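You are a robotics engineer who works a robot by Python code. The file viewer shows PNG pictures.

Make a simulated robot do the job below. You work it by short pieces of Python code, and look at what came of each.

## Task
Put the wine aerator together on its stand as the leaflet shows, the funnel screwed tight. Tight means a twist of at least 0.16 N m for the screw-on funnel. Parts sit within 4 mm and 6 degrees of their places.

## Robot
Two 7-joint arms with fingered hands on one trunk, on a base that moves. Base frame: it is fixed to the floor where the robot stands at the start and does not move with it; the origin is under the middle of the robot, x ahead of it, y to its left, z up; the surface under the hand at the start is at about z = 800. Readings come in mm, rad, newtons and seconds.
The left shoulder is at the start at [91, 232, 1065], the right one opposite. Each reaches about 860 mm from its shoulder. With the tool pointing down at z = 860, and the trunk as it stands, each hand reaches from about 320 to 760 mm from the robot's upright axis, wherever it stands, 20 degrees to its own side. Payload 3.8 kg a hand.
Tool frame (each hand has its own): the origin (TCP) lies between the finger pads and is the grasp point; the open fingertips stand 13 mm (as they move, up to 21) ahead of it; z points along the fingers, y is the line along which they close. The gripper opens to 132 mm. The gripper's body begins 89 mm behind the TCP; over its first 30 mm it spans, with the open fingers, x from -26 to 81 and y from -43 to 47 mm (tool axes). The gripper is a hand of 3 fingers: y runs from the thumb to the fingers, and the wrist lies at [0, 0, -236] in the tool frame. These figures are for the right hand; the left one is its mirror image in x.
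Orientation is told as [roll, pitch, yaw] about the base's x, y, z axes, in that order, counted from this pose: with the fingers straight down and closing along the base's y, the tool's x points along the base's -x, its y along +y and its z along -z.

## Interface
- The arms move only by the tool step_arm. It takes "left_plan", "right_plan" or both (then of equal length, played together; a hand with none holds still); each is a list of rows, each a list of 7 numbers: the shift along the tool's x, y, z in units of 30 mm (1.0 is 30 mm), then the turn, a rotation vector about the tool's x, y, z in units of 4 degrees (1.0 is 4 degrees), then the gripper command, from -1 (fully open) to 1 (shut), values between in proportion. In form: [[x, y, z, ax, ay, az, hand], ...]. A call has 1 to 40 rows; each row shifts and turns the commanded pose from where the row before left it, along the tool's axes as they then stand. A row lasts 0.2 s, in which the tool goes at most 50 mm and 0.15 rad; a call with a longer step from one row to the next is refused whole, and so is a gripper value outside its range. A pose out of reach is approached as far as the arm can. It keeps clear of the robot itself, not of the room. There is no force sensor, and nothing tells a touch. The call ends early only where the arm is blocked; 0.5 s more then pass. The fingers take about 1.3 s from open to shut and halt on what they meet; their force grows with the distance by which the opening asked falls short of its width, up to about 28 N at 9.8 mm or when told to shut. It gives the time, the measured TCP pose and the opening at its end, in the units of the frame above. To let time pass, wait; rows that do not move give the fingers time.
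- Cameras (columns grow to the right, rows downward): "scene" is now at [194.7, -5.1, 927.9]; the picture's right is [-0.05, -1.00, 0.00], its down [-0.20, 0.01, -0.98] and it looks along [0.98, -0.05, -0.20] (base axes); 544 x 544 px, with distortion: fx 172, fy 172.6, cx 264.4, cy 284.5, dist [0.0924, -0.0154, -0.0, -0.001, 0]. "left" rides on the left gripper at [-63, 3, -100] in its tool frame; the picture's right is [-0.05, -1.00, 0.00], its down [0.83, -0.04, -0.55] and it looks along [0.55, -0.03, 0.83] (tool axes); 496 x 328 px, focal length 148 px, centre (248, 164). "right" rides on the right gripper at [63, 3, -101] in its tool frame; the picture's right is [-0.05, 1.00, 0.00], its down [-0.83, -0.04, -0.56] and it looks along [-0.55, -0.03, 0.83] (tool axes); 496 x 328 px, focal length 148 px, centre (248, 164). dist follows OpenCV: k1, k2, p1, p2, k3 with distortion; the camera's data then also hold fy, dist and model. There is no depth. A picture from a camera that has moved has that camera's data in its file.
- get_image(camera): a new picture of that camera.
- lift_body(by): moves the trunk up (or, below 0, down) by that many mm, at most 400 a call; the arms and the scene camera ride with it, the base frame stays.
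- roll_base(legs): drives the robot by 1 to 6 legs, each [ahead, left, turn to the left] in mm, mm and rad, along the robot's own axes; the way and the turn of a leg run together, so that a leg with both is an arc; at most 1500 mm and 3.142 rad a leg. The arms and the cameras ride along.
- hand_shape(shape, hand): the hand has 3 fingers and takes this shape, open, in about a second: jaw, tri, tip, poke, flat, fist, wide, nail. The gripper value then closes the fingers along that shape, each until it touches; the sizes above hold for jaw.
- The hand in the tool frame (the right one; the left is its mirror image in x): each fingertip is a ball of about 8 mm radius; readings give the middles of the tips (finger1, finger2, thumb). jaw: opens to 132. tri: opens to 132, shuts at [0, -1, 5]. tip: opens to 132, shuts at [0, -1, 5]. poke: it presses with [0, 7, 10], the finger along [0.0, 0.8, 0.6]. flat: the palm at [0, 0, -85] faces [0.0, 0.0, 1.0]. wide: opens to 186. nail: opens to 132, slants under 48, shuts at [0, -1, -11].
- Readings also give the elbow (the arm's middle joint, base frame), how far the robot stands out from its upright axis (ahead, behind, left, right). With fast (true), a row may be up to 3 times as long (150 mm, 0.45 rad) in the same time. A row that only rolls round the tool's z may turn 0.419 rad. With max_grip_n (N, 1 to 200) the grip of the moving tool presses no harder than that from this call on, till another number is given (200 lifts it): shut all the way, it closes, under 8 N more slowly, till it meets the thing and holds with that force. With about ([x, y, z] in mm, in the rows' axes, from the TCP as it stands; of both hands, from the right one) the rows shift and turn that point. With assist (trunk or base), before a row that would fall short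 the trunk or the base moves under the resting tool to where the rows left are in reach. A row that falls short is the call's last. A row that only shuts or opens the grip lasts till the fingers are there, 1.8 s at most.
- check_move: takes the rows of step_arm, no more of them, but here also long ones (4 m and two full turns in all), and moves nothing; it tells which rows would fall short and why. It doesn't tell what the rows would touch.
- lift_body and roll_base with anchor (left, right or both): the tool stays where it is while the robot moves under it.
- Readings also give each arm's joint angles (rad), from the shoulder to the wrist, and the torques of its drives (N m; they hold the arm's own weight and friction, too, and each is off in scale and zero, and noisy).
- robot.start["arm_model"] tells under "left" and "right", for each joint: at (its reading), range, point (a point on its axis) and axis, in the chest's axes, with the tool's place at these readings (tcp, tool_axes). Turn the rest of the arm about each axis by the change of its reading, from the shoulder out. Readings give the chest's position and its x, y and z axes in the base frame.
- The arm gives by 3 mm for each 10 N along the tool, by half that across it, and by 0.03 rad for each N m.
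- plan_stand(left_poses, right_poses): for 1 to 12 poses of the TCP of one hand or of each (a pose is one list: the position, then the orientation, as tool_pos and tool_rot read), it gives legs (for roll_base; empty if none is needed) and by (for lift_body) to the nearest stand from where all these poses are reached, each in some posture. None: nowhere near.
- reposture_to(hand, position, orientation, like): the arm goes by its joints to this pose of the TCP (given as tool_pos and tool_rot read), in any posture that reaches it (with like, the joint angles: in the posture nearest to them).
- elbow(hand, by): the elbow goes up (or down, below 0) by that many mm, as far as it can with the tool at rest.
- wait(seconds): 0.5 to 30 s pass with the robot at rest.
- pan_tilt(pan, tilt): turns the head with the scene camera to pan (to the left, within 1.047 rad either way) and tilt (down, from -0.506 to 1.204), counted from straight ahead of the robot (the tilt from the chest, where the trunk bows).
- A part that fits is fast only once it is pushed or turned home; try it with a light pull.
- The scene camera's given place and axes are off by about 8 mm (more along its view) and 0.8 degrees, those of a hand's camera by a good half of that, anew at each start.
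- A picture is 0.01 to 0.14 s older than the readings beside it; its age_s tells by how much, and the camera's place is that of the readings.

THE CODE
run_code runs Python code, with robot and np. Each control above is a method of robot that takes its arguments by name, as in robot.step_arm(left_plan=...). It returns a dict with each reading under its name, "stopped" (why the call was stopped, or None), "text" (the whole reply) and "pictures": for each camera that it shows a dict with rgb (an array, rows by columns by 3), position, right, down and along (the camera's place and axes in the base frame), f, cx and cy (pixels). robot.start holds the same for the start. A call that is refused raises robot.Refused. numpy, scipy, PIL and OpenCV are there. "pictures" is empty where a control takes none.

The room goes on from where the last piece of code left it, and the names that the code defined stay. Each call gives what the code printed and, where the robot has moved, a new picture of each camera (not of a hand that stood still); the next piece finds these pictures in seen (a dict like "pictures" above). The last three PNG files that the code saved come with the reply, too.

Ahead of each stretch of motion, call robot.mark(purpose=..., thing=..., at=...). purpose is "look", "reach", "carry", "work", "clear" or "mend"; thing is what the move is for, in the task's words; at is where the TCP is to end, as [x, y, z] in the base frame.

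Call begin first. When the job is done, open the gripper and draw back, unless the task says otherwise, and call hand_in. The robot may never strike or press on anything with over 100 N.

Request:
begin()

```text
The code runs in /workdir/runs/start0.
clock: 0.0
left_tool_pos: [413.9, 147.5, 1141.2]
left_tool_rot: [-0.001, 0.0, 0.0]
left_gripper_width: 132.0
left_shape: jaw
left_fingertips: [[-12.3, 74.2, 5.6], [11.3, 74.0, 5.4], [-0.1, -75.3, 3.5]]
left_joint angles: [2.574, 1.173, -1.183, 1.688, -0.937, 2.011, -0.291]
left_joint torques: [12.25, 1.27, 3.69, -3.68, -0.12, 0.19, 0.15]
left_elbow: [313.1, 392.2, 1233.6]
right_tool_pos: [380.8, -219.5, 1052.3]
right_tool_rot: [-0.002, -0.002, -0.001]
right_gripper_width: 132.1
right_shape: jaw
right_fingertips: [[12.5, 74.1, 4.8], [-11.0, 74.0, 5.4], [-0.2, -75.5, 3.7]]
right_joint angles: [2.089, 1.4, -0.77, 2.068, 2.138, -2.011, -0.23]
right_joint torques: [10.51, 3.06, 5.31, -2.41, 0.04, -0.04, -0.01]
right_elbow: [298.2, -468.6, 1146.1]
trunk travel left (down, up): [-350.0, 132.0]
robot x, y, heading: [2.8, 1.5, 0.001]
stands out: [501.0, 280.0, 463.0, 541.0]
chest position: [46.3, -0.1, 1049.8]
chest axes: [[0.874, 0.0, -0.4859], [0.0, 1.0, 0.0], [0.4859, 0.0, 0.874]]
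head pan, tilt: [-0.049, 0.206]
at 0 s; pictures: scene, right, left
```

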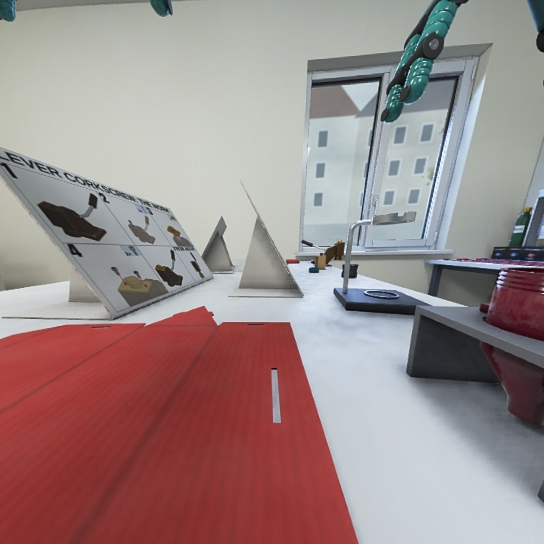

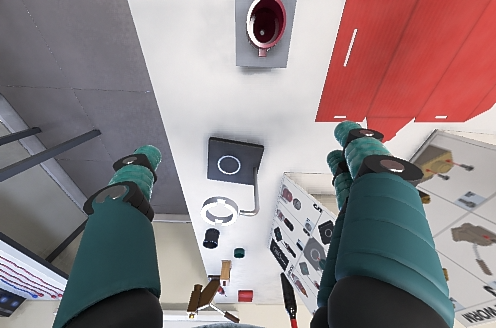

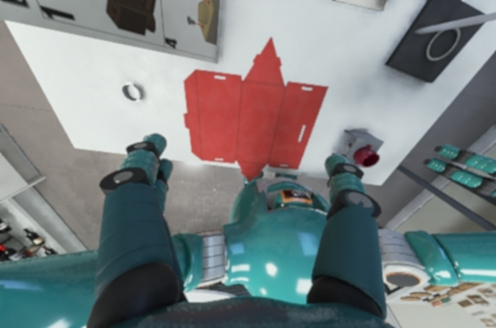

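```python
from PIL import Image
import cv2, json
print(robot.start.keys())
for k,p in robot.start['pictures'].items():
    print(k, {a:(b if a!='rgb' else b.shape) for a,b in p.items()})
    im=Image.fromarray(p['rgb']); im.resize((im.width*3,im.height*3),Image.LANCZOS).save(f'{k}_0.png')
print(robot.start['arm_model'])
print(robot.start['text'])
```

```text
dict_keys(['stopped', 'text', 'clock', 'left_tool_pos', 'left_tool_rot', 'left_gripper_width', 'left_shape', 'left_fingertips', 'left_joint angles', 'left_joint torques', 'left_elbow', 'right_tool_pos', 'right_tool_rot', 'right_gripper_width', 'right_shape', 'right_fingertips', 'right_joint angles', 'right_joint torques', 'right_elbow', 'trunk travel left (down, up)', 'robot x, y, heading', 'stands out', 'chest position', 'chest axes', 'head pan, tilt', 'pictures', 'arm_model'])
scene {'position': array([194.7,  -5.1, 927.9]), 'right': array([-0.049 , -0.9988,  0.    ]), 'down': array([-0.2045,  0.01  , -0.9788]), 'along': array([ 0.9776, -0.0479, -0.2047]), 'f': 172.0, 'cx': 264.4, 'cy': 284.5, 'fy': 172.6, 'dist': array([ 0.0924, -0.0154, -0.    , -0.001 ,  0.    ]), 'model': 'radial', 'age_s': 0.035, 'rgb': (544, 544, 3)}
right {'position': array([ 318.2, -216.4, 1152.8]), 'right': array([5.070e-02, 9.988e-01, 1.000e-04]), 'down': array([ 0.8294, -0.0421,  0.5571]), 'along': array([ 0.5565, -0.0281, -0.8304]), 'f': 148.1, 'cx': 248.0, 'cy': 164.0, 'age_s': 0.044, 'rgb': (328, 496, 3)}
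left {'position': array([ 475.5,  151.1, 1240.7]), 'right': array([ 5.110e-02, -9.986e-01,  4.000e-04]), 'down': array([-0.831 , -0.0423,  0.5547]), 'along': array([-0.5539, -0.0287, -0.832 ]), 'f': 148.1, 'cx': 248.0, 'cy': 164.0, 'age_s': 0.036, 'rgb': (328, 496, 3)}
{'left': {'at': [2.57384, 1.17199, -1.18281, 1.68773, -0.93759, 2.00992, -0.29234], 'range': [[-1.15192, 2.96706], [-0.40143, 2.56563], [-2.56563, 2.56563], [0.03491, 2.51327], [-2.86234, 2.86234], [-2.00713, 2.00713], [-3.00197, 3.00197]], 'point': [[20.0, 173.9, 0.0], [31.0, 231.8, 35.9], [64.4, 287.0, 107.9], [144.3, 392.1, 293.3], [156.7, 323.6, 364.7], [161.0, 148.2, 465.6], [187.8, 148.2, 417.5]], 'axis': [[0.0, -0.9553, -0.2955], [-0.8431, -0.1589, 0.5137], [-0.3459, -0.5712, -0.7444], [0.9362, -0.1577, -0.3141], [-0.0212, 0.8667, -0.4984], [0.8368, 0.2882, 0.4656], [-0.4862, 0.0, 0.8738]], 'slides': [False, False, False, False, False, False, False], 'tcp': [275.9, 148.2, 259.0], 'tool_axes': [[-0.8738, -0.0001, -0.4862], [-0.0001, 1.0, 0.0], [0.4862, 0.0, -0.8738]]}, 'right': {'at': [2.08951, 1.40028, -0.77056, 2.06804, 2.13873, -2.0101, -0.23056], 'range': [[-1.15192, 2.96706], [-0.40143, 2.56563], [-2.56563, 2.56563], [0.03491, 2.51327], [-2.86234, 2.86234], [-2.00713, 2.00713], [-3.00197, 3.00197]], 'point': [[20.0, -173.9, 0.0], [37.7, -233.9, 29.1], [75.8, -309.8, 75.4], [170.1, -470.0, 206.8], [180.4, -398.3, 275.4], [175.0, -219.9, 370.8], [201.8, -220.0, 322.8]], 'axis': [[0.0, -0.9553, 0.2955], [0.4957, -0.2566, -0.8297], [0.3937, -0.7851, 0.4781], [-0.9007, -0.2257, 0.3711], [-0.0265, 0.8814, 0.4716], [0.85, -0.2284, 0.4747], [0.4875, -0.0006, -0.8731]], 'slides': [False, False, False, False, False, False, False], 'tcp': [290.2, -220.1, 164.5], 'tool_axes': [[-0.8731, -0.0001, -0.4875], [0.0002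, 1.0, -0.0006], [0.4875, -0.0006, -0.8731]]}}
clock: 0.0
left_tool_pos: [413.9, 147.5, 1141.2]
left_tool_rot: [-0.001, 0.0, 0.0]
left_gripper_width: 132.0
left_shape: jaw
left_fingertips: [[-12.3, 74.2, 5.6], [11.3, 74.0, 5.4], [-0.1, -75.3, 3.5]]
left_joint angles: [2.574, 1.173, -1.183, 1.688, -0.937, 2.011, -0.291]
left_joint torques: [12.25, 1.27, 3.69, -3.68, -0.12, 0.19, 0.15]
left_elbow: [313.1, 392.2, 1233.6]
right_tool_pos: [380.8, -219.5, 1052.3]
right_tool_rot: [-0.002, -0.002, -0.001]
right_gripper_width: 132.1
right_shape: jaw
right_fingertips: [[12.5, 74.1, 4.8], [-11.0, 74.0, 5.4], [-0.2, -75.5, 3.7]]
right_joint angles: [2.089, 1.4, -0.77, 2.068, 2.138, -2.011, -0.23]
right_joint torques: [10.51, 3.06, 5.31, -2.41, 0.04, -0.04, -0.01]
right_elbow: [298.2, -468.6, 1146.1]
trunk travel left (down, up): [-350.0, 132.0]
robot x, y, heading: [2.8, 1.5, 0.001]
stands out: [501.0, 280.0, 463.0, 541.0]
chest position: [46.3, -0.1, 1049.8]
chest axes: [[0.874, 0.0, -0.4859], [0.0, 1.0, 0.0], [0.4859, 0.0, 0.874]]
head pan, tilt: [-0.049, 0.206]
at 0 s; pictures: scene_0.png, right_0.png, left_0.png
```

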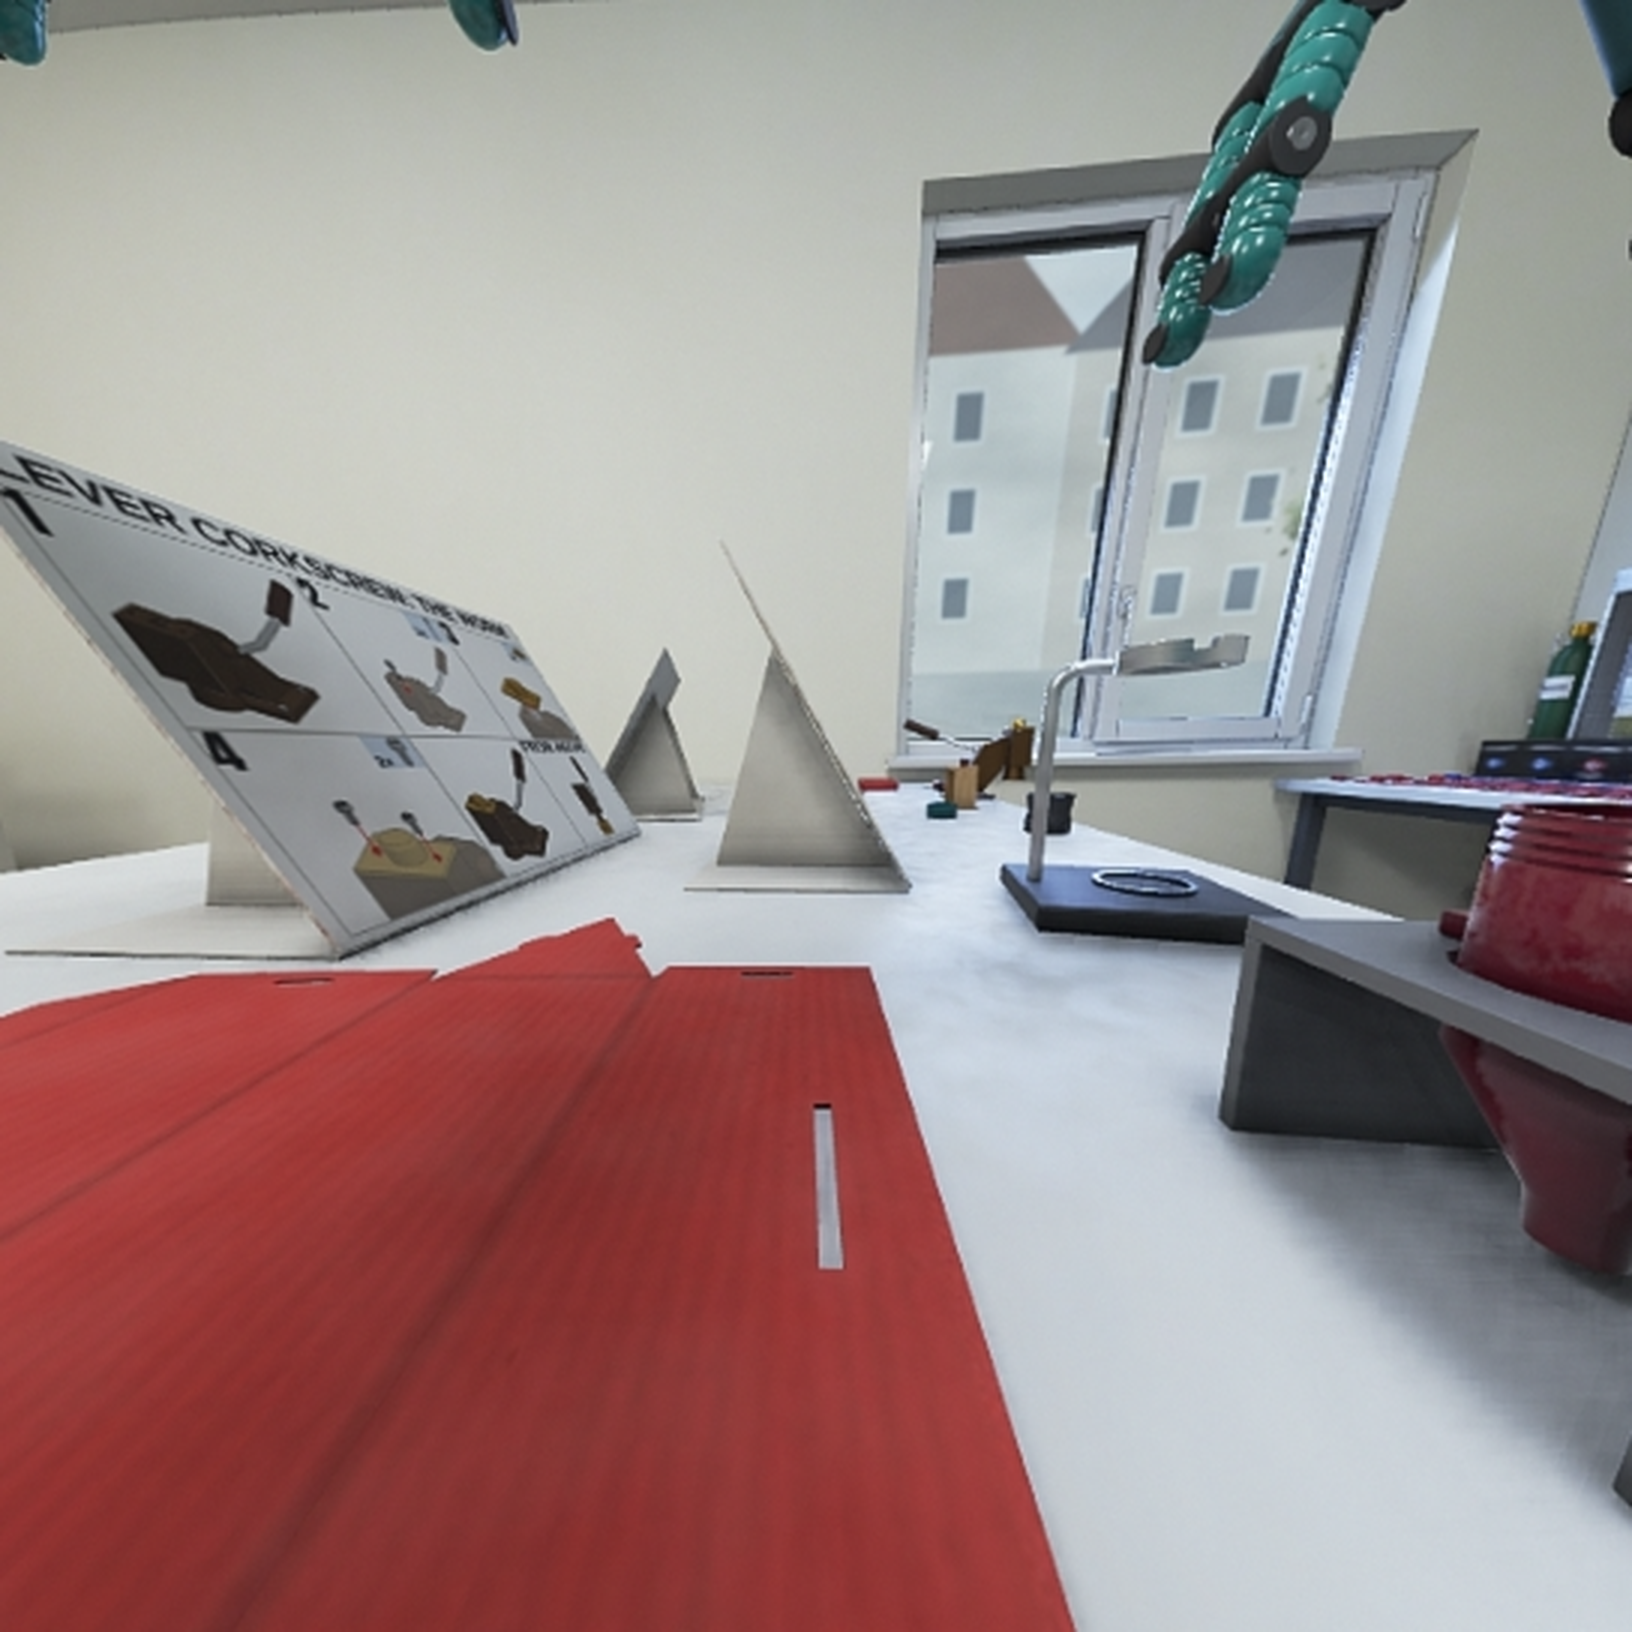

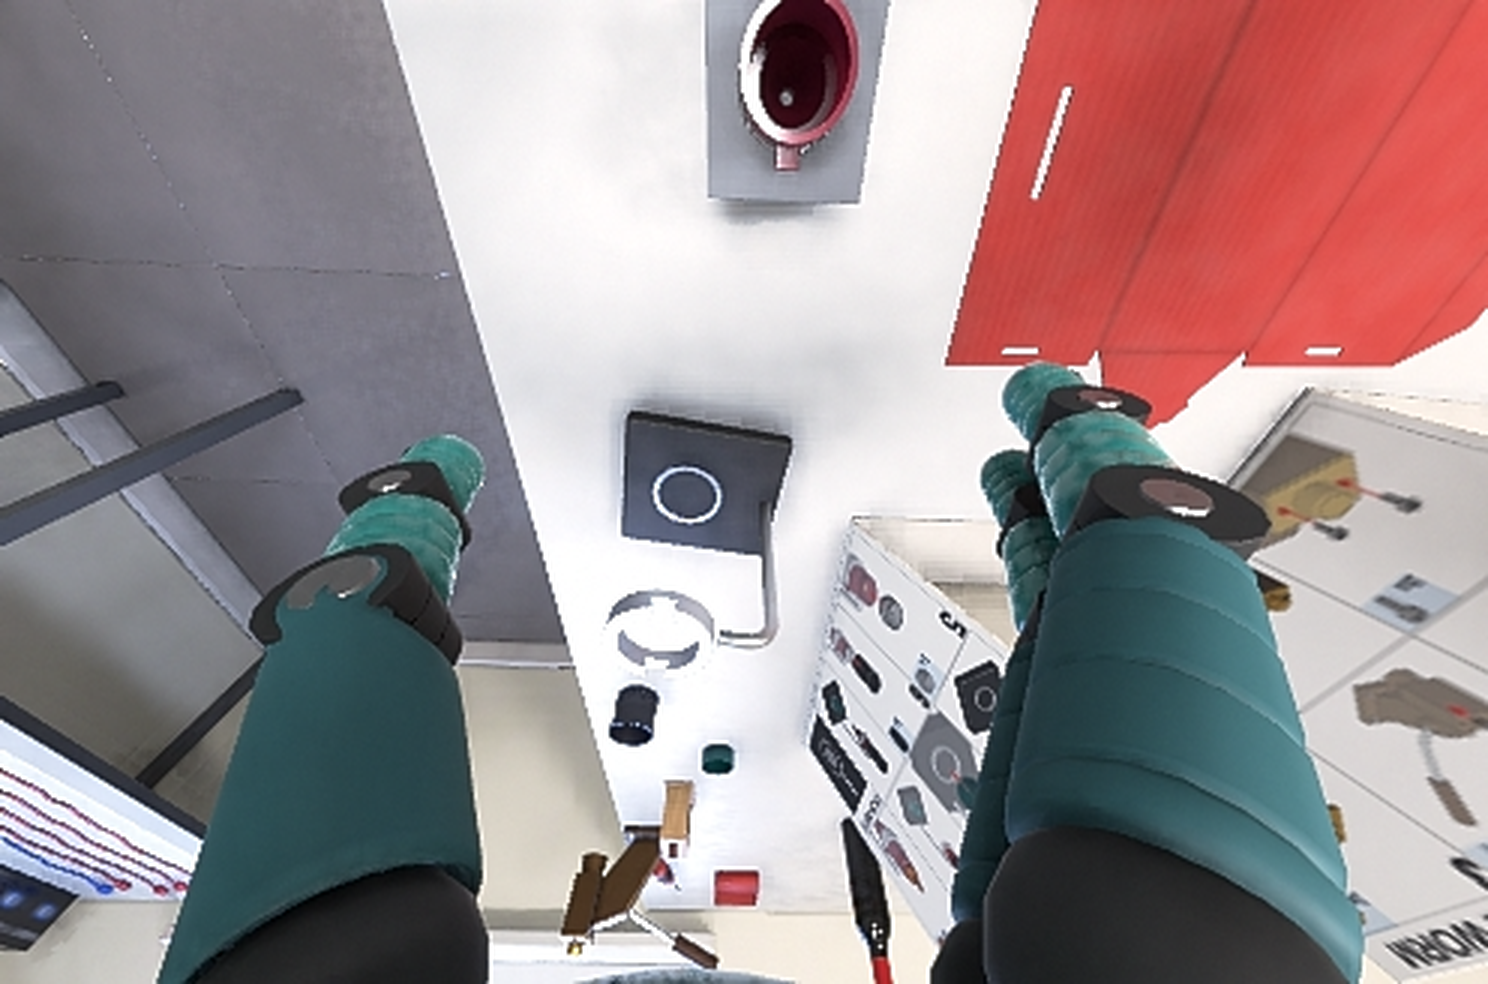

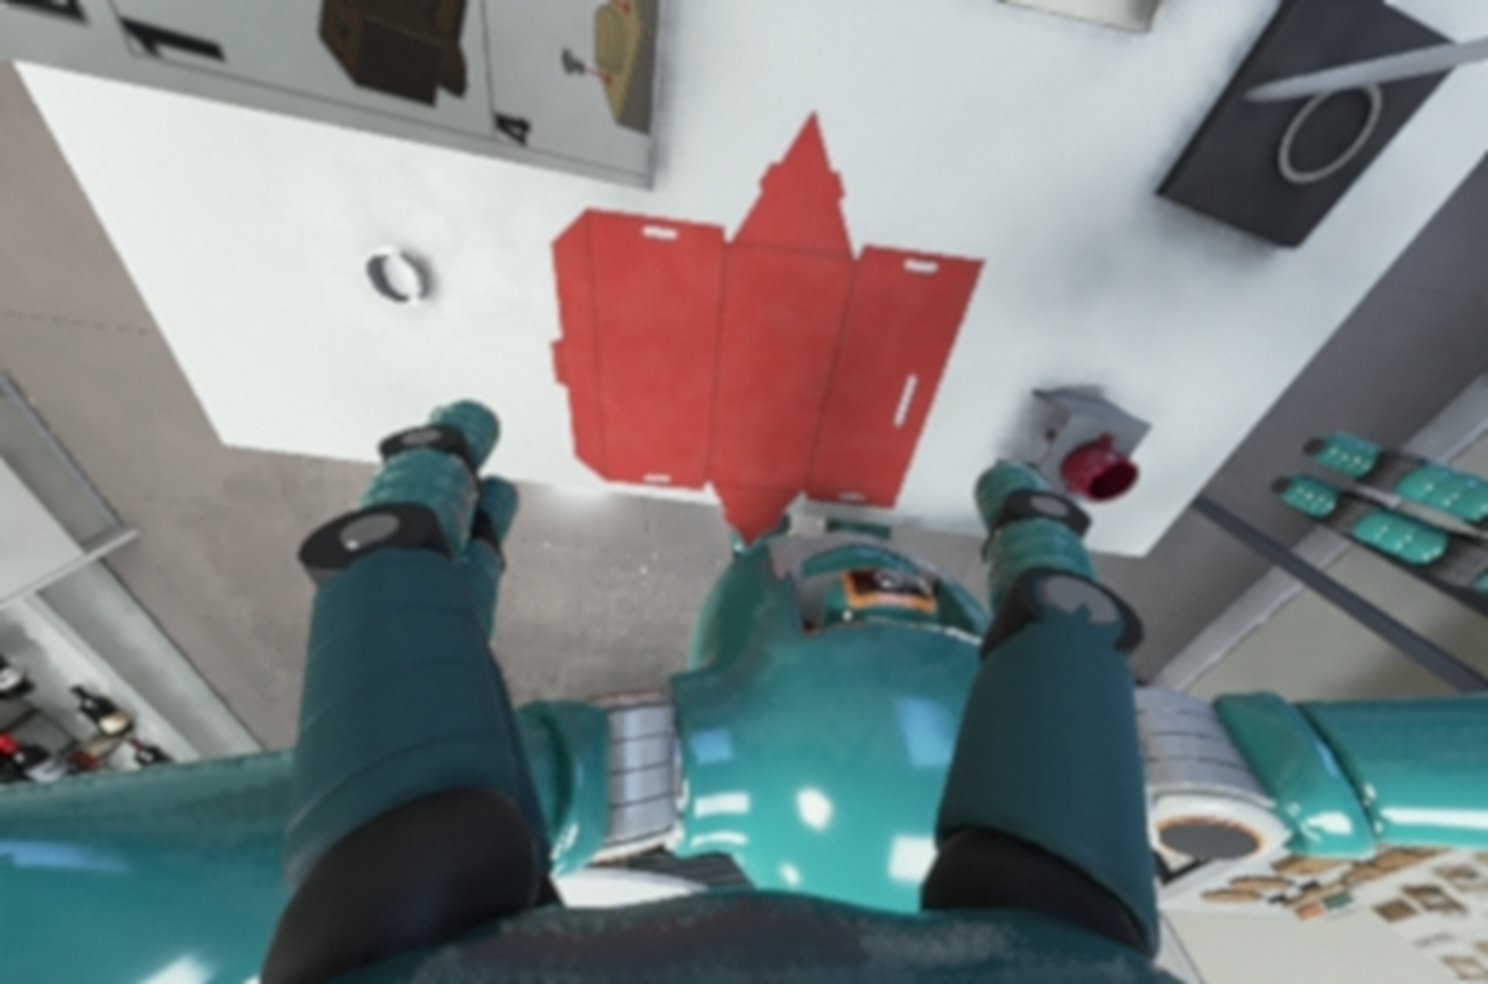

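```python
from scipy.spatial.transform import Rotation as Rot
def cam_R(p): return np.array([p['right'],p['down'],p['along']])
def proj(p,X):
    X=np.asarray(X,float); c=(X-p['position'])@cam_R(p).T
    x=c[...,0]/c[...,2]; y=c[...,1]/c[...,2]
    if 'dist' in p:
        k1,k2,p1,p2,k3=p['dist']; r2=x*x+y*y
        r2c=np.minimum(r2,4.5)
        d=1+k1*r2c+k2*r2c**2+k3*r2c**3
        x,y=x*d+2*p1*x*y+p2*(r2+2*x*x), y*d+p1*(r2+2*y*y)+2*p2*x*y
    u=p['f']*x+p['cx']; v=p.get('fy',p['f'])*y+p['cy']
    bad=c[...,2]<=1
    return np.stack([np.where(bad,-1e4,u),np.where(bad,-1e4,v)],-1)
def ray(p,u,v):
    x=(u-p['cx'])/p['f']; y=(v-p['cy'])/p.get('fy',p['f'])
    if 'dist' in p:
        k1,k2,p1,p2,k3=p['dist']; xd,yd=x,y
        for i in range(50):
            r2=x*x+y*y; d=1+k1*r2+k2*r2**2+k3*r2**3
            x=(xd-(2*p1*x*y+p2*(r2+2*x*x)))/d; y=(yd-(p1*(r2+2*y*y)+2*p2*x*y))/d
    d=np.array([x,y,1.])@cam_R(p); return d/np.linalg.norm(d)
def onz(p,u,v,z=800):
    d=ray(p,u,v); return p['position']+d*(z-p['position'][2])/d[2]
def tri(*obs):
    A=np.zeros((3,3)); b=np.zeros(3)
    for p,u,v in obs:
        d=ray(p,u,v); M=np.eye(3)-np.outer(d,d); A+=M; b+=M@p['position']
    X=np.linalg.solve(A,b)
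    return X,[np.round(proj(p,X)-[u,v],1) for p,u,v in obs]
def planeview(p,o,ex,ey,w,h,s):
    # o top-left, ex right, ey down, s px/mm
    a,b=np.meshgrid(np.arange(int(w*s))/s,np.arange(int(h*s))/s)
    X=np.array(o,float)+a[...,None]*np.array(ex,float)+b[...,None]*np.array(ey,float)
    uv=proj(p,X).astype(np.float32)
    return cv2.remap(p['rgb'],uv[...,0],uv[...,1],cv2.INTER_CUBIC)
def topview(p,x0,x1,y0,y1,z=800,s=1,grid=100):
    im=planeview(p,[x1,y1,z],[0,-1,0],[-1,0,0],y1-y0,x1-x0,s).copy()
    for x in range(int(np.ceil(x0/grid))*grid,int(x1)+1,grid):
        r=int((x1-x)*s); cv2.line(im,(0,r),(im.shape[1],r),(0,160,255),1); cv2.putText(im,str(x),(2,r-2),0,0.45,(255,255,0),1)
    for y in range(int(np.ceil(y0/grid))*grid,int(y1)+1,grid):
        c=int((y1-y)*s); cv2.line(im,(c,0),(c,im.shape[0]),(0,160,255),1); cv2.putText(im,str(y),(c+2,12),0,0.45,(255,255,0),1)
    return im
def save(im,n): Image.fromarray(im).save(n)
def crop(p,u0,v0,u1,v1,k,name=None,ticks=10):
    im=np.array(Image.fromarray(p['rgb'][v0:v1,u0:u1]).resize(((u1-u0)*k,(v1-v0)*k),Image.BICUBIC))
    if ticks:
        for u in range(int(np.ceil(u0/ticks))*ticks,u1,ticks):
            c=int((u-u0+.5)*k); cv2.line(im,(c,0),(c,6),(255,255,0),1); cv2.putText(im,str(u),(c-10,18),0,0.35,(255,0,255),1)
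        for v in range(int(np.ceil(v0/ticks))*ticks,v1,ticks):
            r=int((v-v0+.5)*k); cv2.line(im,(0,r),(6,r),(255,255,0),1); cv2.putText(im,str(v),(8,r+4),0,0.35,(255,0,255),1)
    if name: save(im,name)
    return im
S0=robot.start['pictures']
a=topview(S0['right'],100,2000,-600,600,s=0.7); b=topview(S0['left'],100,2000,-600,600,s=0.7)
save(np.hstack([a,b]),'top.png')
crop(S0['right'],180,120,360,328,7,'c1.png')
crop(S0['scene'],270,190,450,330,8,'c2.png')
```

```text
at 0 s; pictures: top.png, c1.png, c2.png
```

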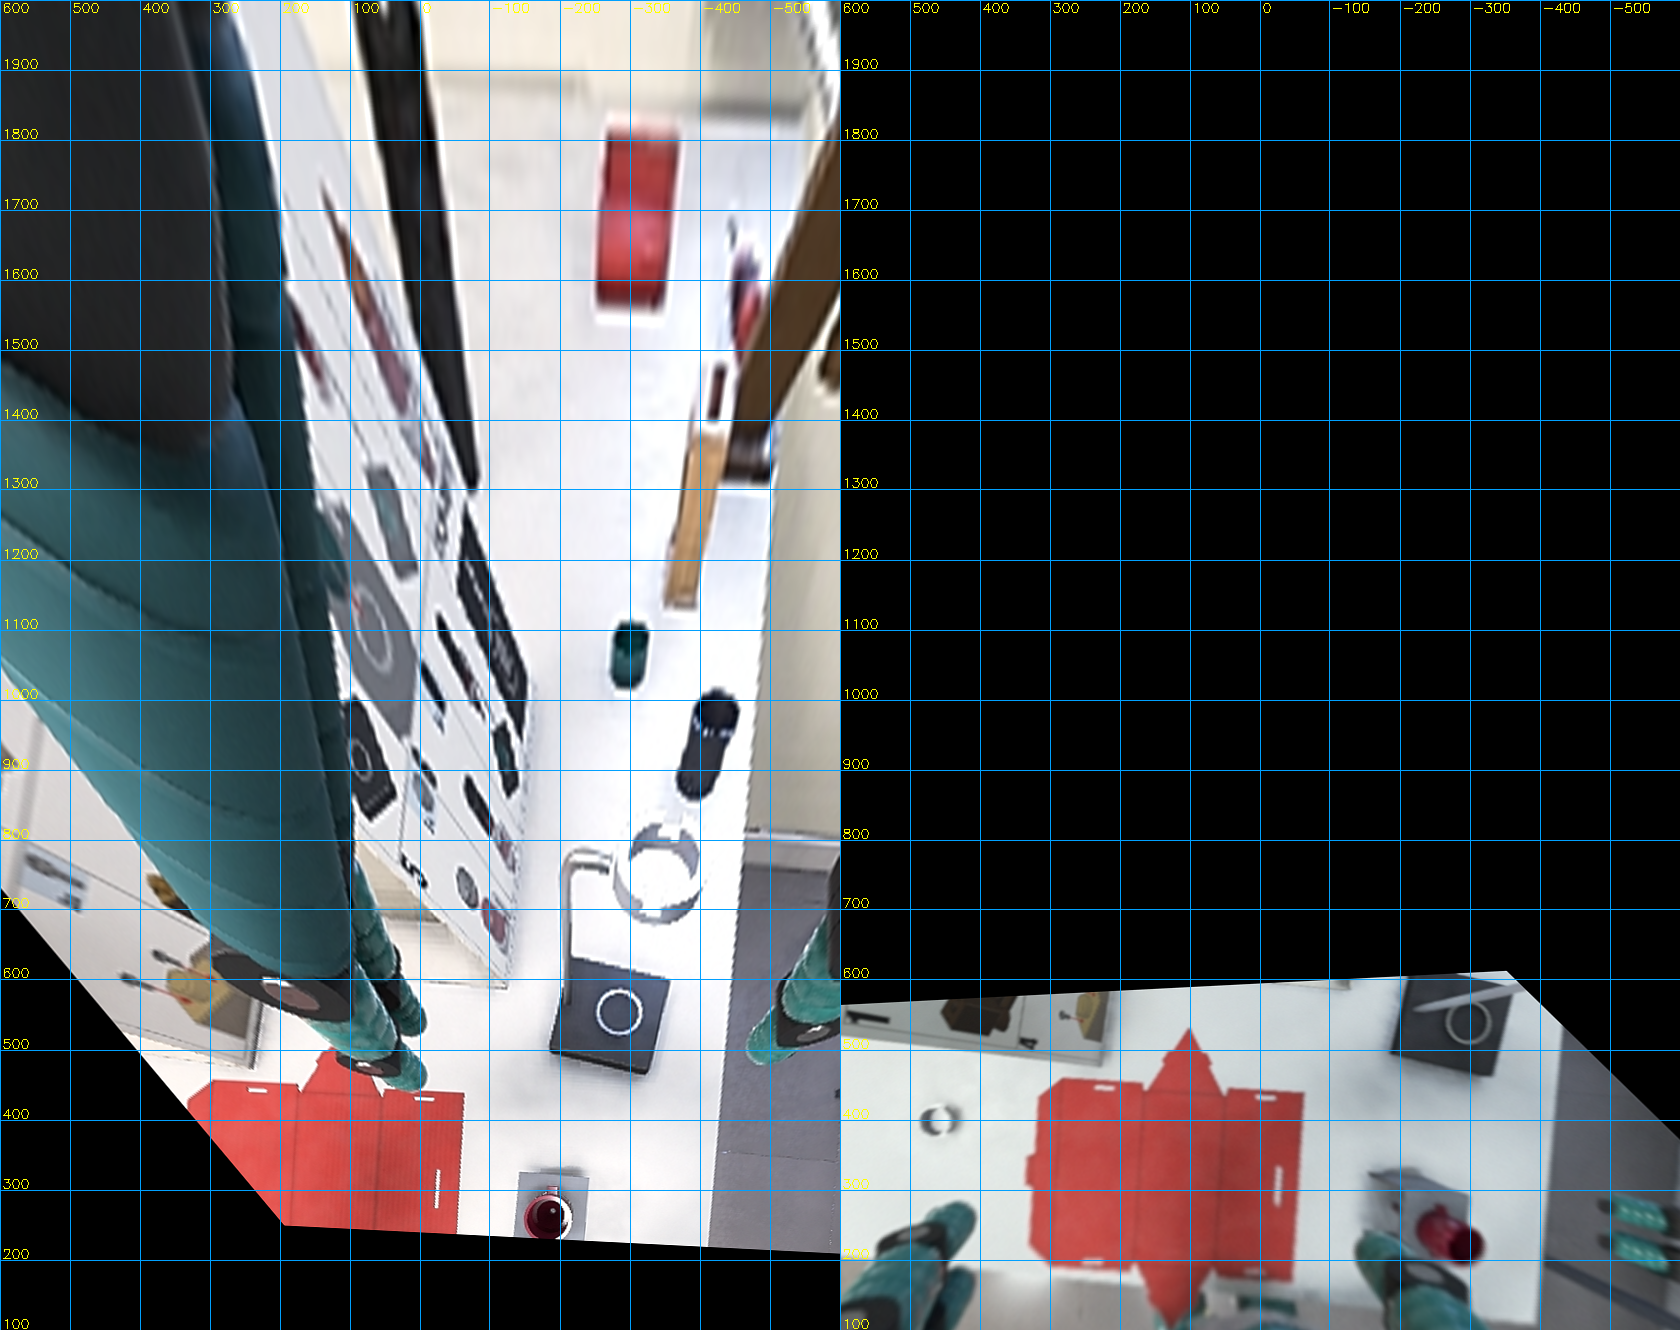

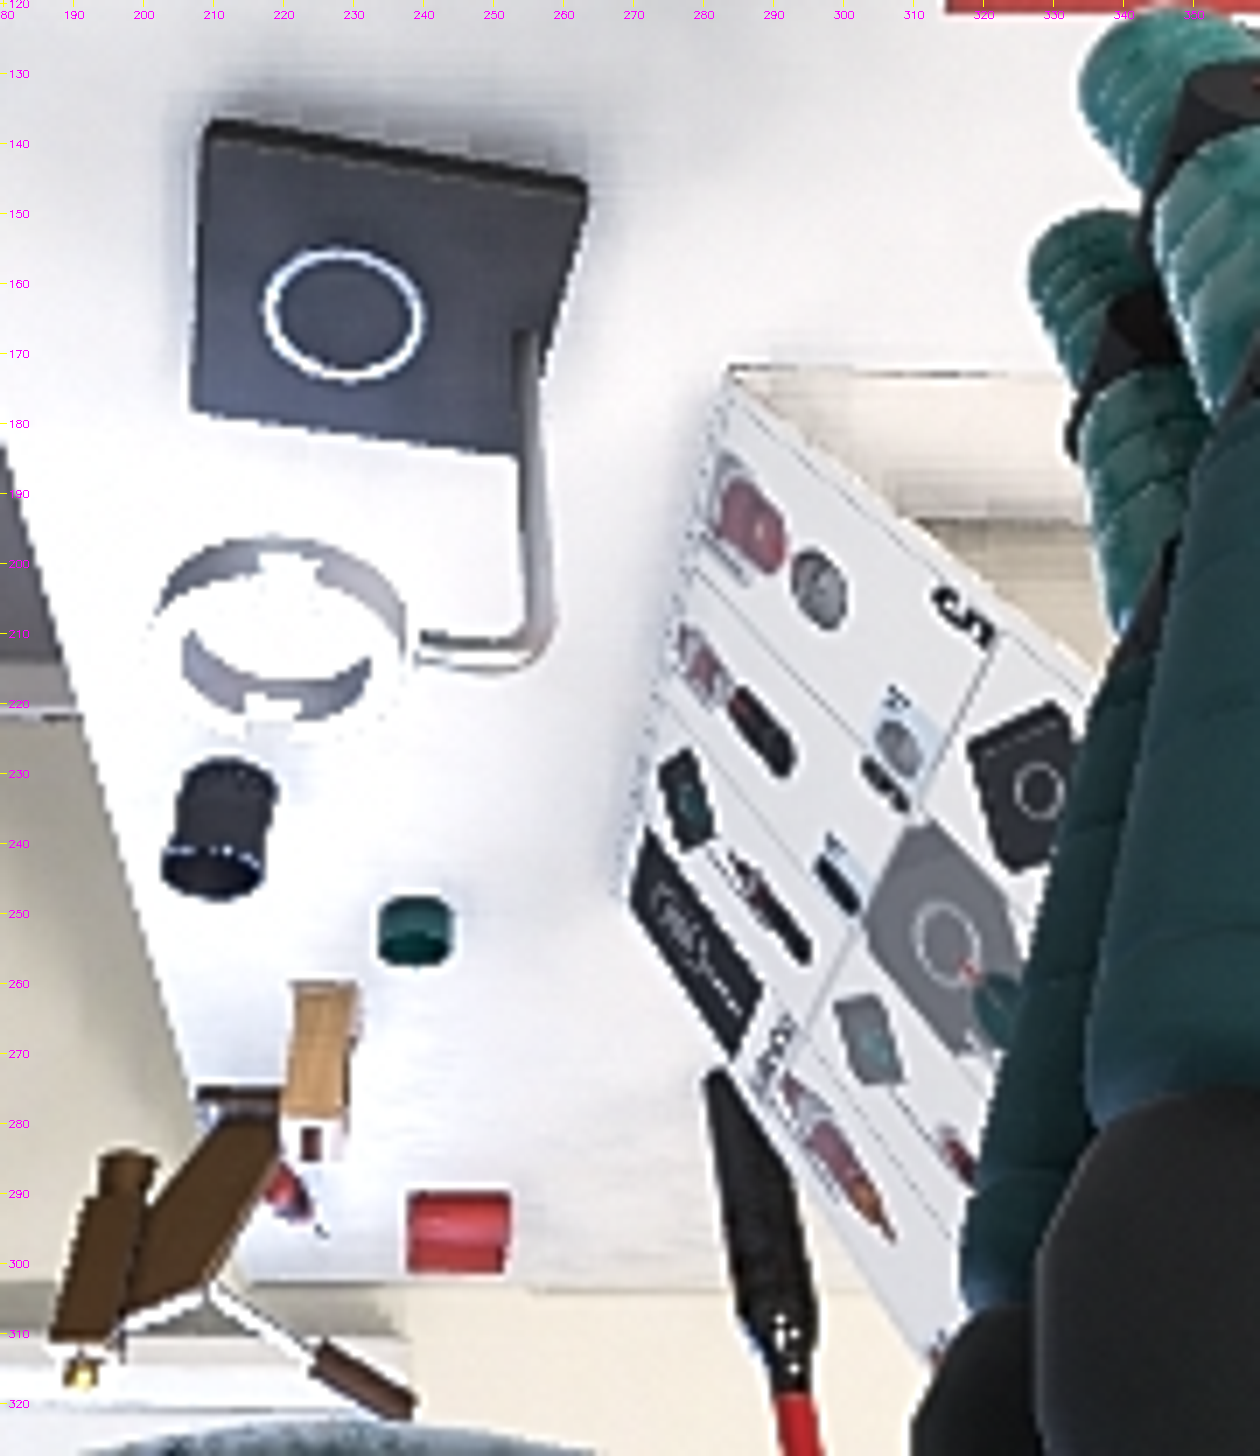

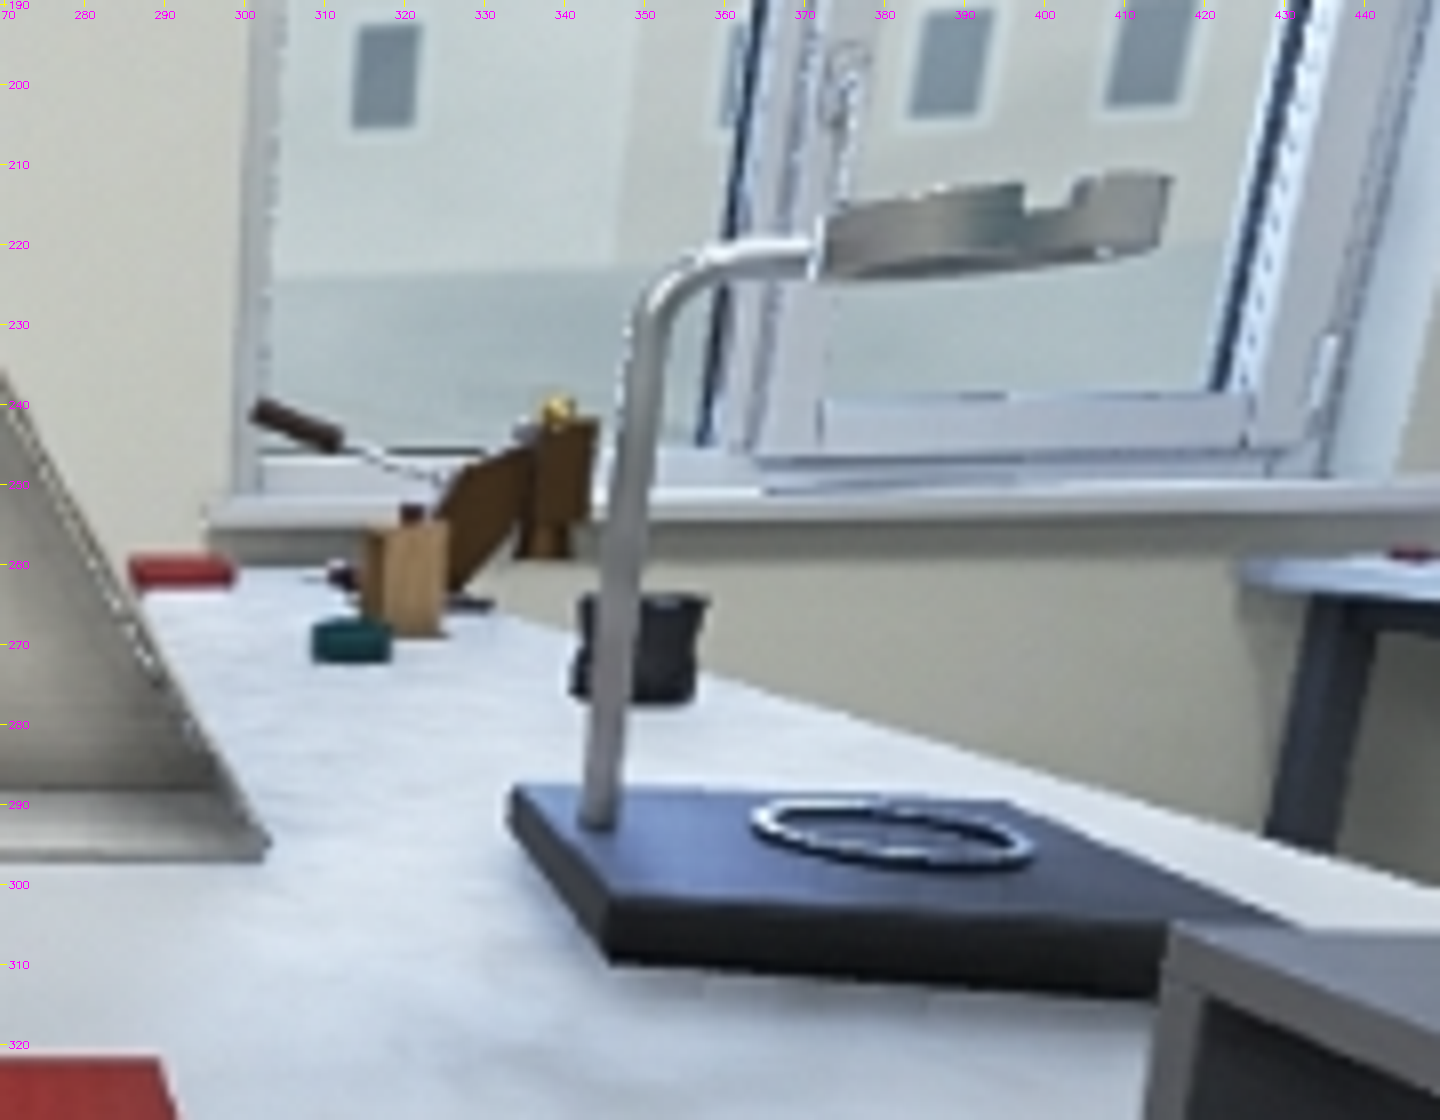

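```python
pr=S0['right']; ps=S0['scene']; pl=S0['left']
A=onz(pr,283.3,171.5); B=onz(pr,268.5,247); print(A,B)
print(onz(ps,303,296), onz(ps,228,296))
# leaflet top near corner
d=ray(ps,240.3,180); print(d)
ex=(B-A)/np.linalg.norm(B-A); n=np.array([-ex[1],ex[0],0])
t=((A-ps['position'])@ex)/(d@ex); T=ps['position']+t*d; print(T)
up=(T-A); H=np.linalg.norm(up); up/=H; print(up,H)
im=planeview(pr,A+up*(H+10)-ex*10,ex,-up,480,H+20,3); save(im,'leaf.png')
crop(pl,110,70,160,115,20,'c1.png')
crop(ps,390,250,544,450,6,'c2.png')
```

```text
[ 586.74230201 -124.99224969  800.        ] [1018.35414416 -157.4651079   800.        ]
[ 646.81425667 -133.38333685  800.        ] [656.94448926  72.25748396 800.        ]
[0.94595768 0.06983598 0.31668123]
[ 598.00263709   24.6740943  1062.91489315]
[0.03719483 0.49437378 0.86845329] 302.73924541291274
at 0 s; pictures: leaf.png, c1.png, c2.png
```

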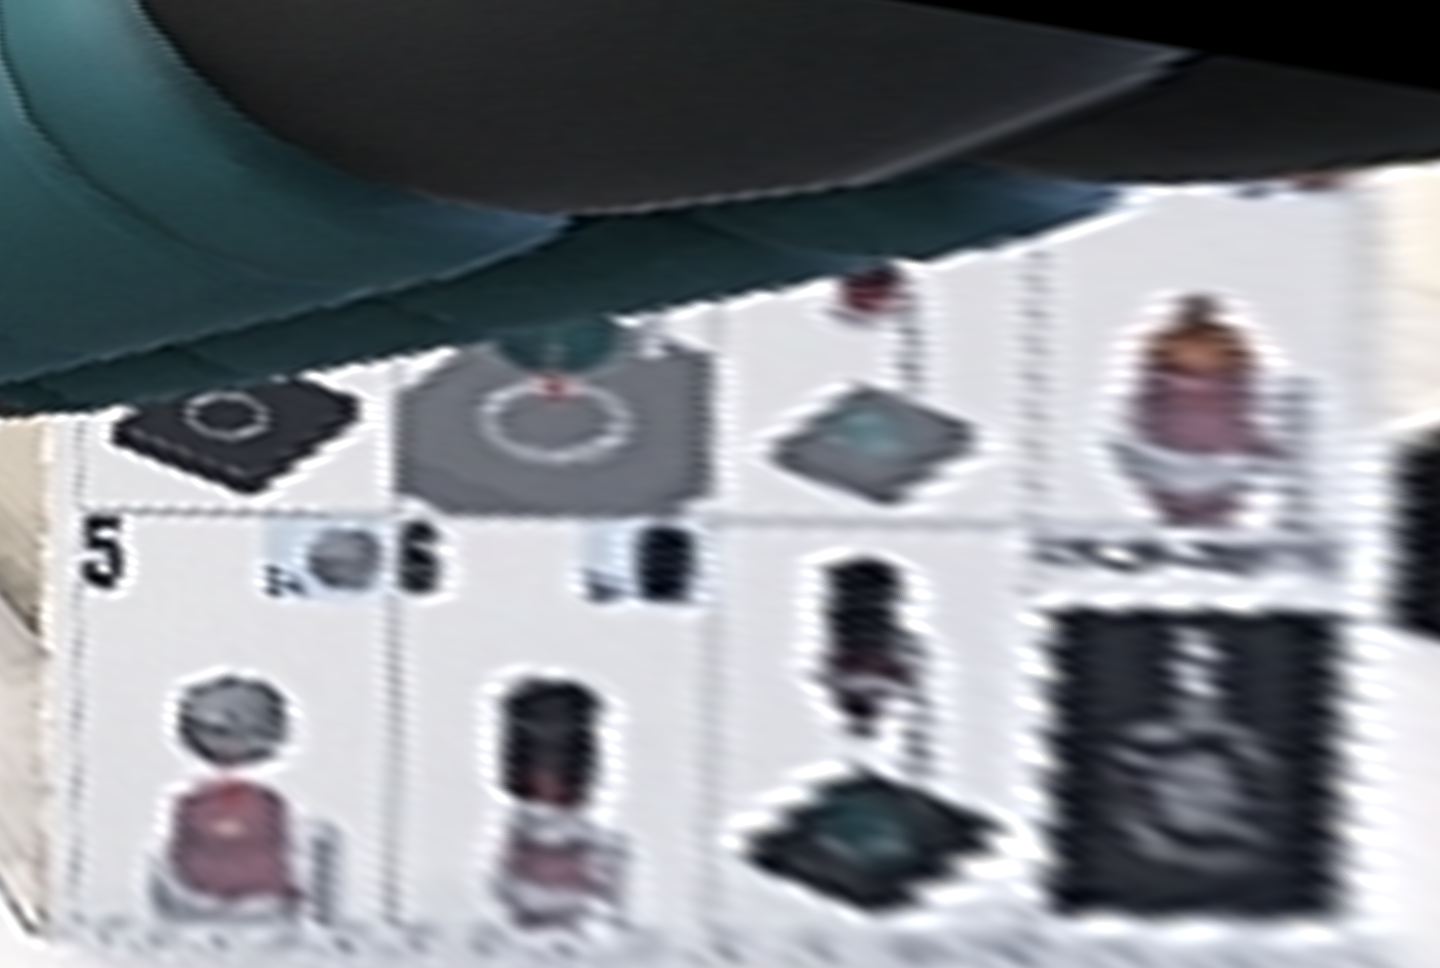

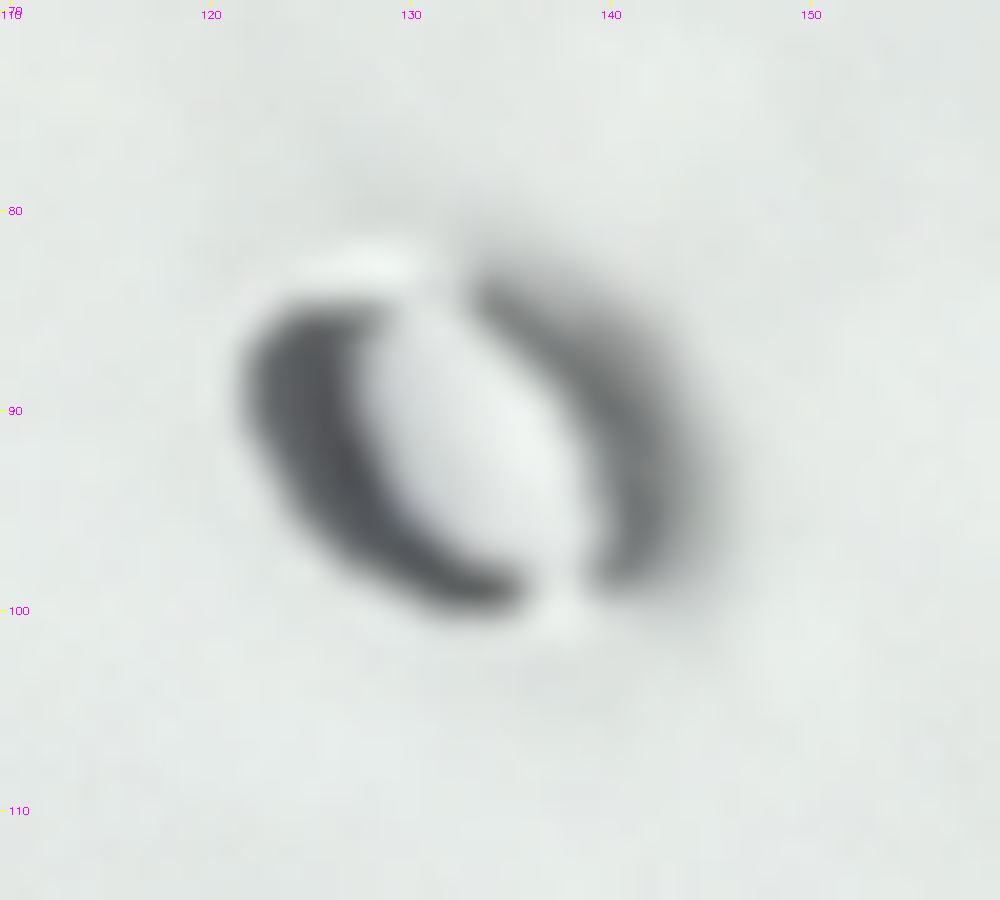

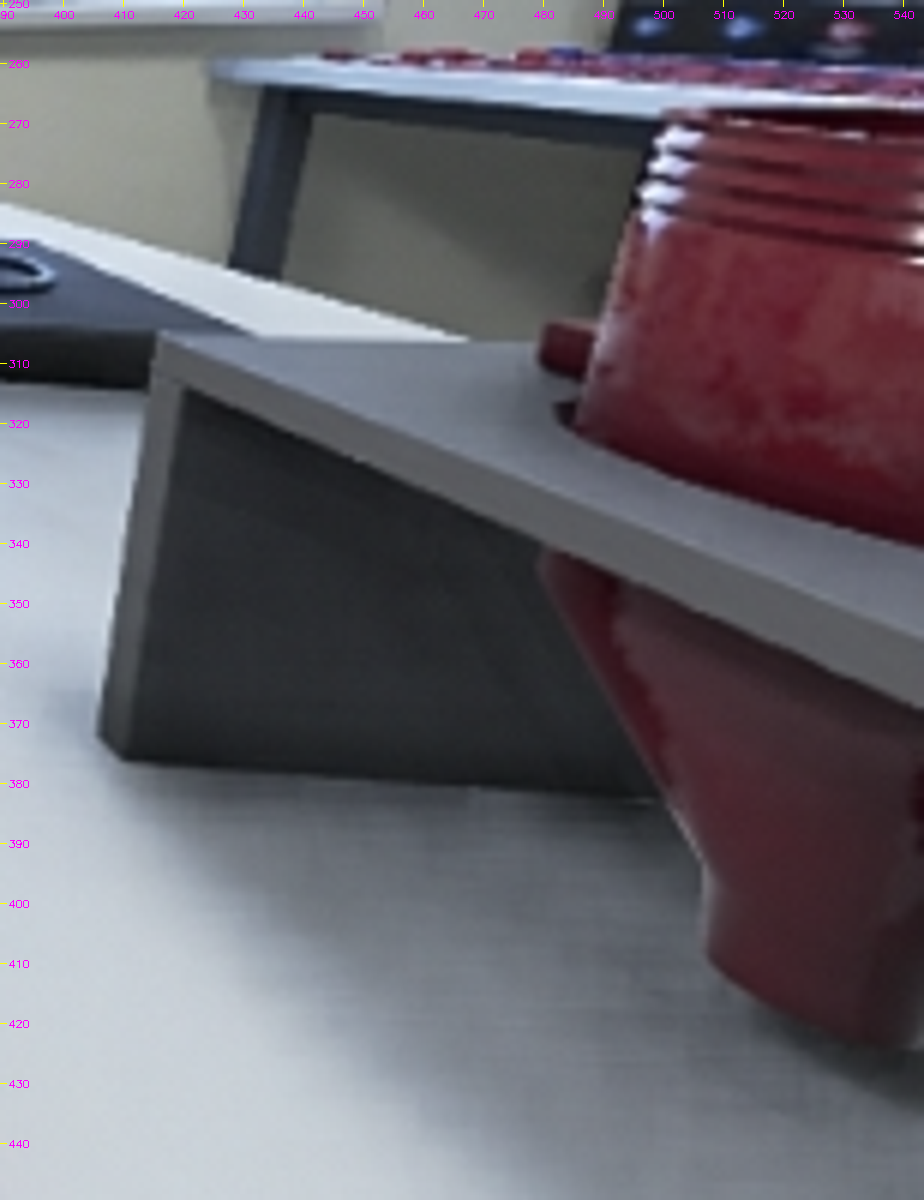

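```python
robot.mark(purpose="look",thing="parts of the wine aerator",at=[414,148,1141])
r=robot.pan_tilt(pan=0.85,tilt=0.25)
pL=r['pictures']['scene']; print(r['text'])
crop(pL,0,0,544,544,3,'c1.png',ticks=20)
```

```text
Traceback (most recent call last):
  File "code4", line 4, in <module>
    pL=r['pictures']['scene']; print(r['text'])
       ~~~~~~~~~~~~~^^^^^^^^^
KeyError: 'scene'
at 1 s; pictures: scene
```

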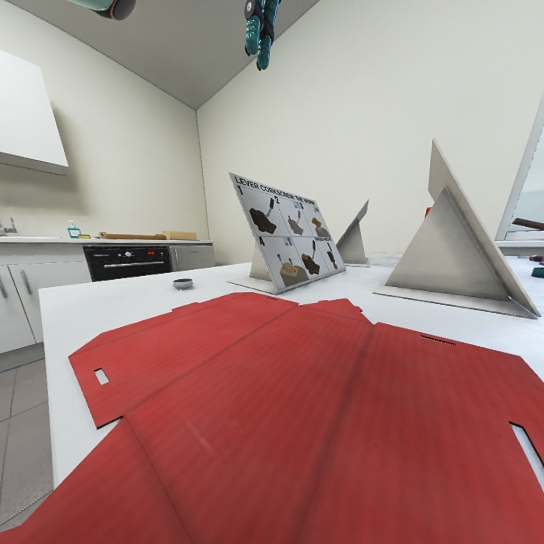

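```python
pL=seen['scene']
crop(pL,160,265,210,305,20,'c1.png')
crop(pL,130,160,400,330,6,'c2.png')
robot.mark(purpose="look",thing="aerator body and the aisle",at=[381,-220,1052])
r=robot.pan_tilt(pan=-1.04,tilt=0.3); print(r['text'])
pR=robot.get_image(camera='scene')['pictures']['scene']
crop(pR,0,0,544,544,3,'c3.png',ticks=20)
```

```text
clock: 3.2
left_tool_pos: [413.9, 147.5, 1141.2]
left_tool_rot: [-0.001, 0.0, 0.0]
left_gripper_width: 132.0
left_shape: jaw
left_fingertips: [[-12.3, 74.2, 5.6], [11.3, 74.0, 5.4], [-0.1, -75.3, 3.5]]
left_joint angles: [2.574, 1.173, -1.183, 1.688, -0.937, 2.011, -0.291]
left_joint torques: [12.26, 1.51, 3.74, -3.66, -0.11, 0.18, 0.13]
left_elbow: [313.1, 392.2, 1233.6]
right_tool_pos: [380.8, -219.5, 1052.3]
right_tool_rot: [-0.002, -0.002, -0.001]
right_gripper_width: 132.1
right_shape: jaw
right_fingertips: [[12.5, 74.1, 4.8], [-11.0, 74.0, 5.4], [-0.2, -75.5, 3.7]]
right_joint angles: [2.089, 1.4, -0.77, 2.068, 2.138, -2.011, -0.23]
right_joint torques: [10.34, 2.71, 5.17, -2.41, 0.01, -0.08, 0.02]
right_elbow: [298.2, -468.6, 1146.1]
trunk travel left (down, up): [-350.0, 132.0]
robot x, y, heading: [2.8, 1.5, 0.001]
stands out: [501.0, 280.0, 463.0, 541.0]
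chest position: [46.3, -0.1, 1049.8]
chest axes: [[0.874, 0.0, -0.4859], [0.0, 1.0, 0.0], [0.4859, 0.0, 0.874]]
head pan, tilt: [-0.6, 0.3]
cut short: leg 1
at 3 s; pictures: scene, c1.png, c2.png, c3.png
```

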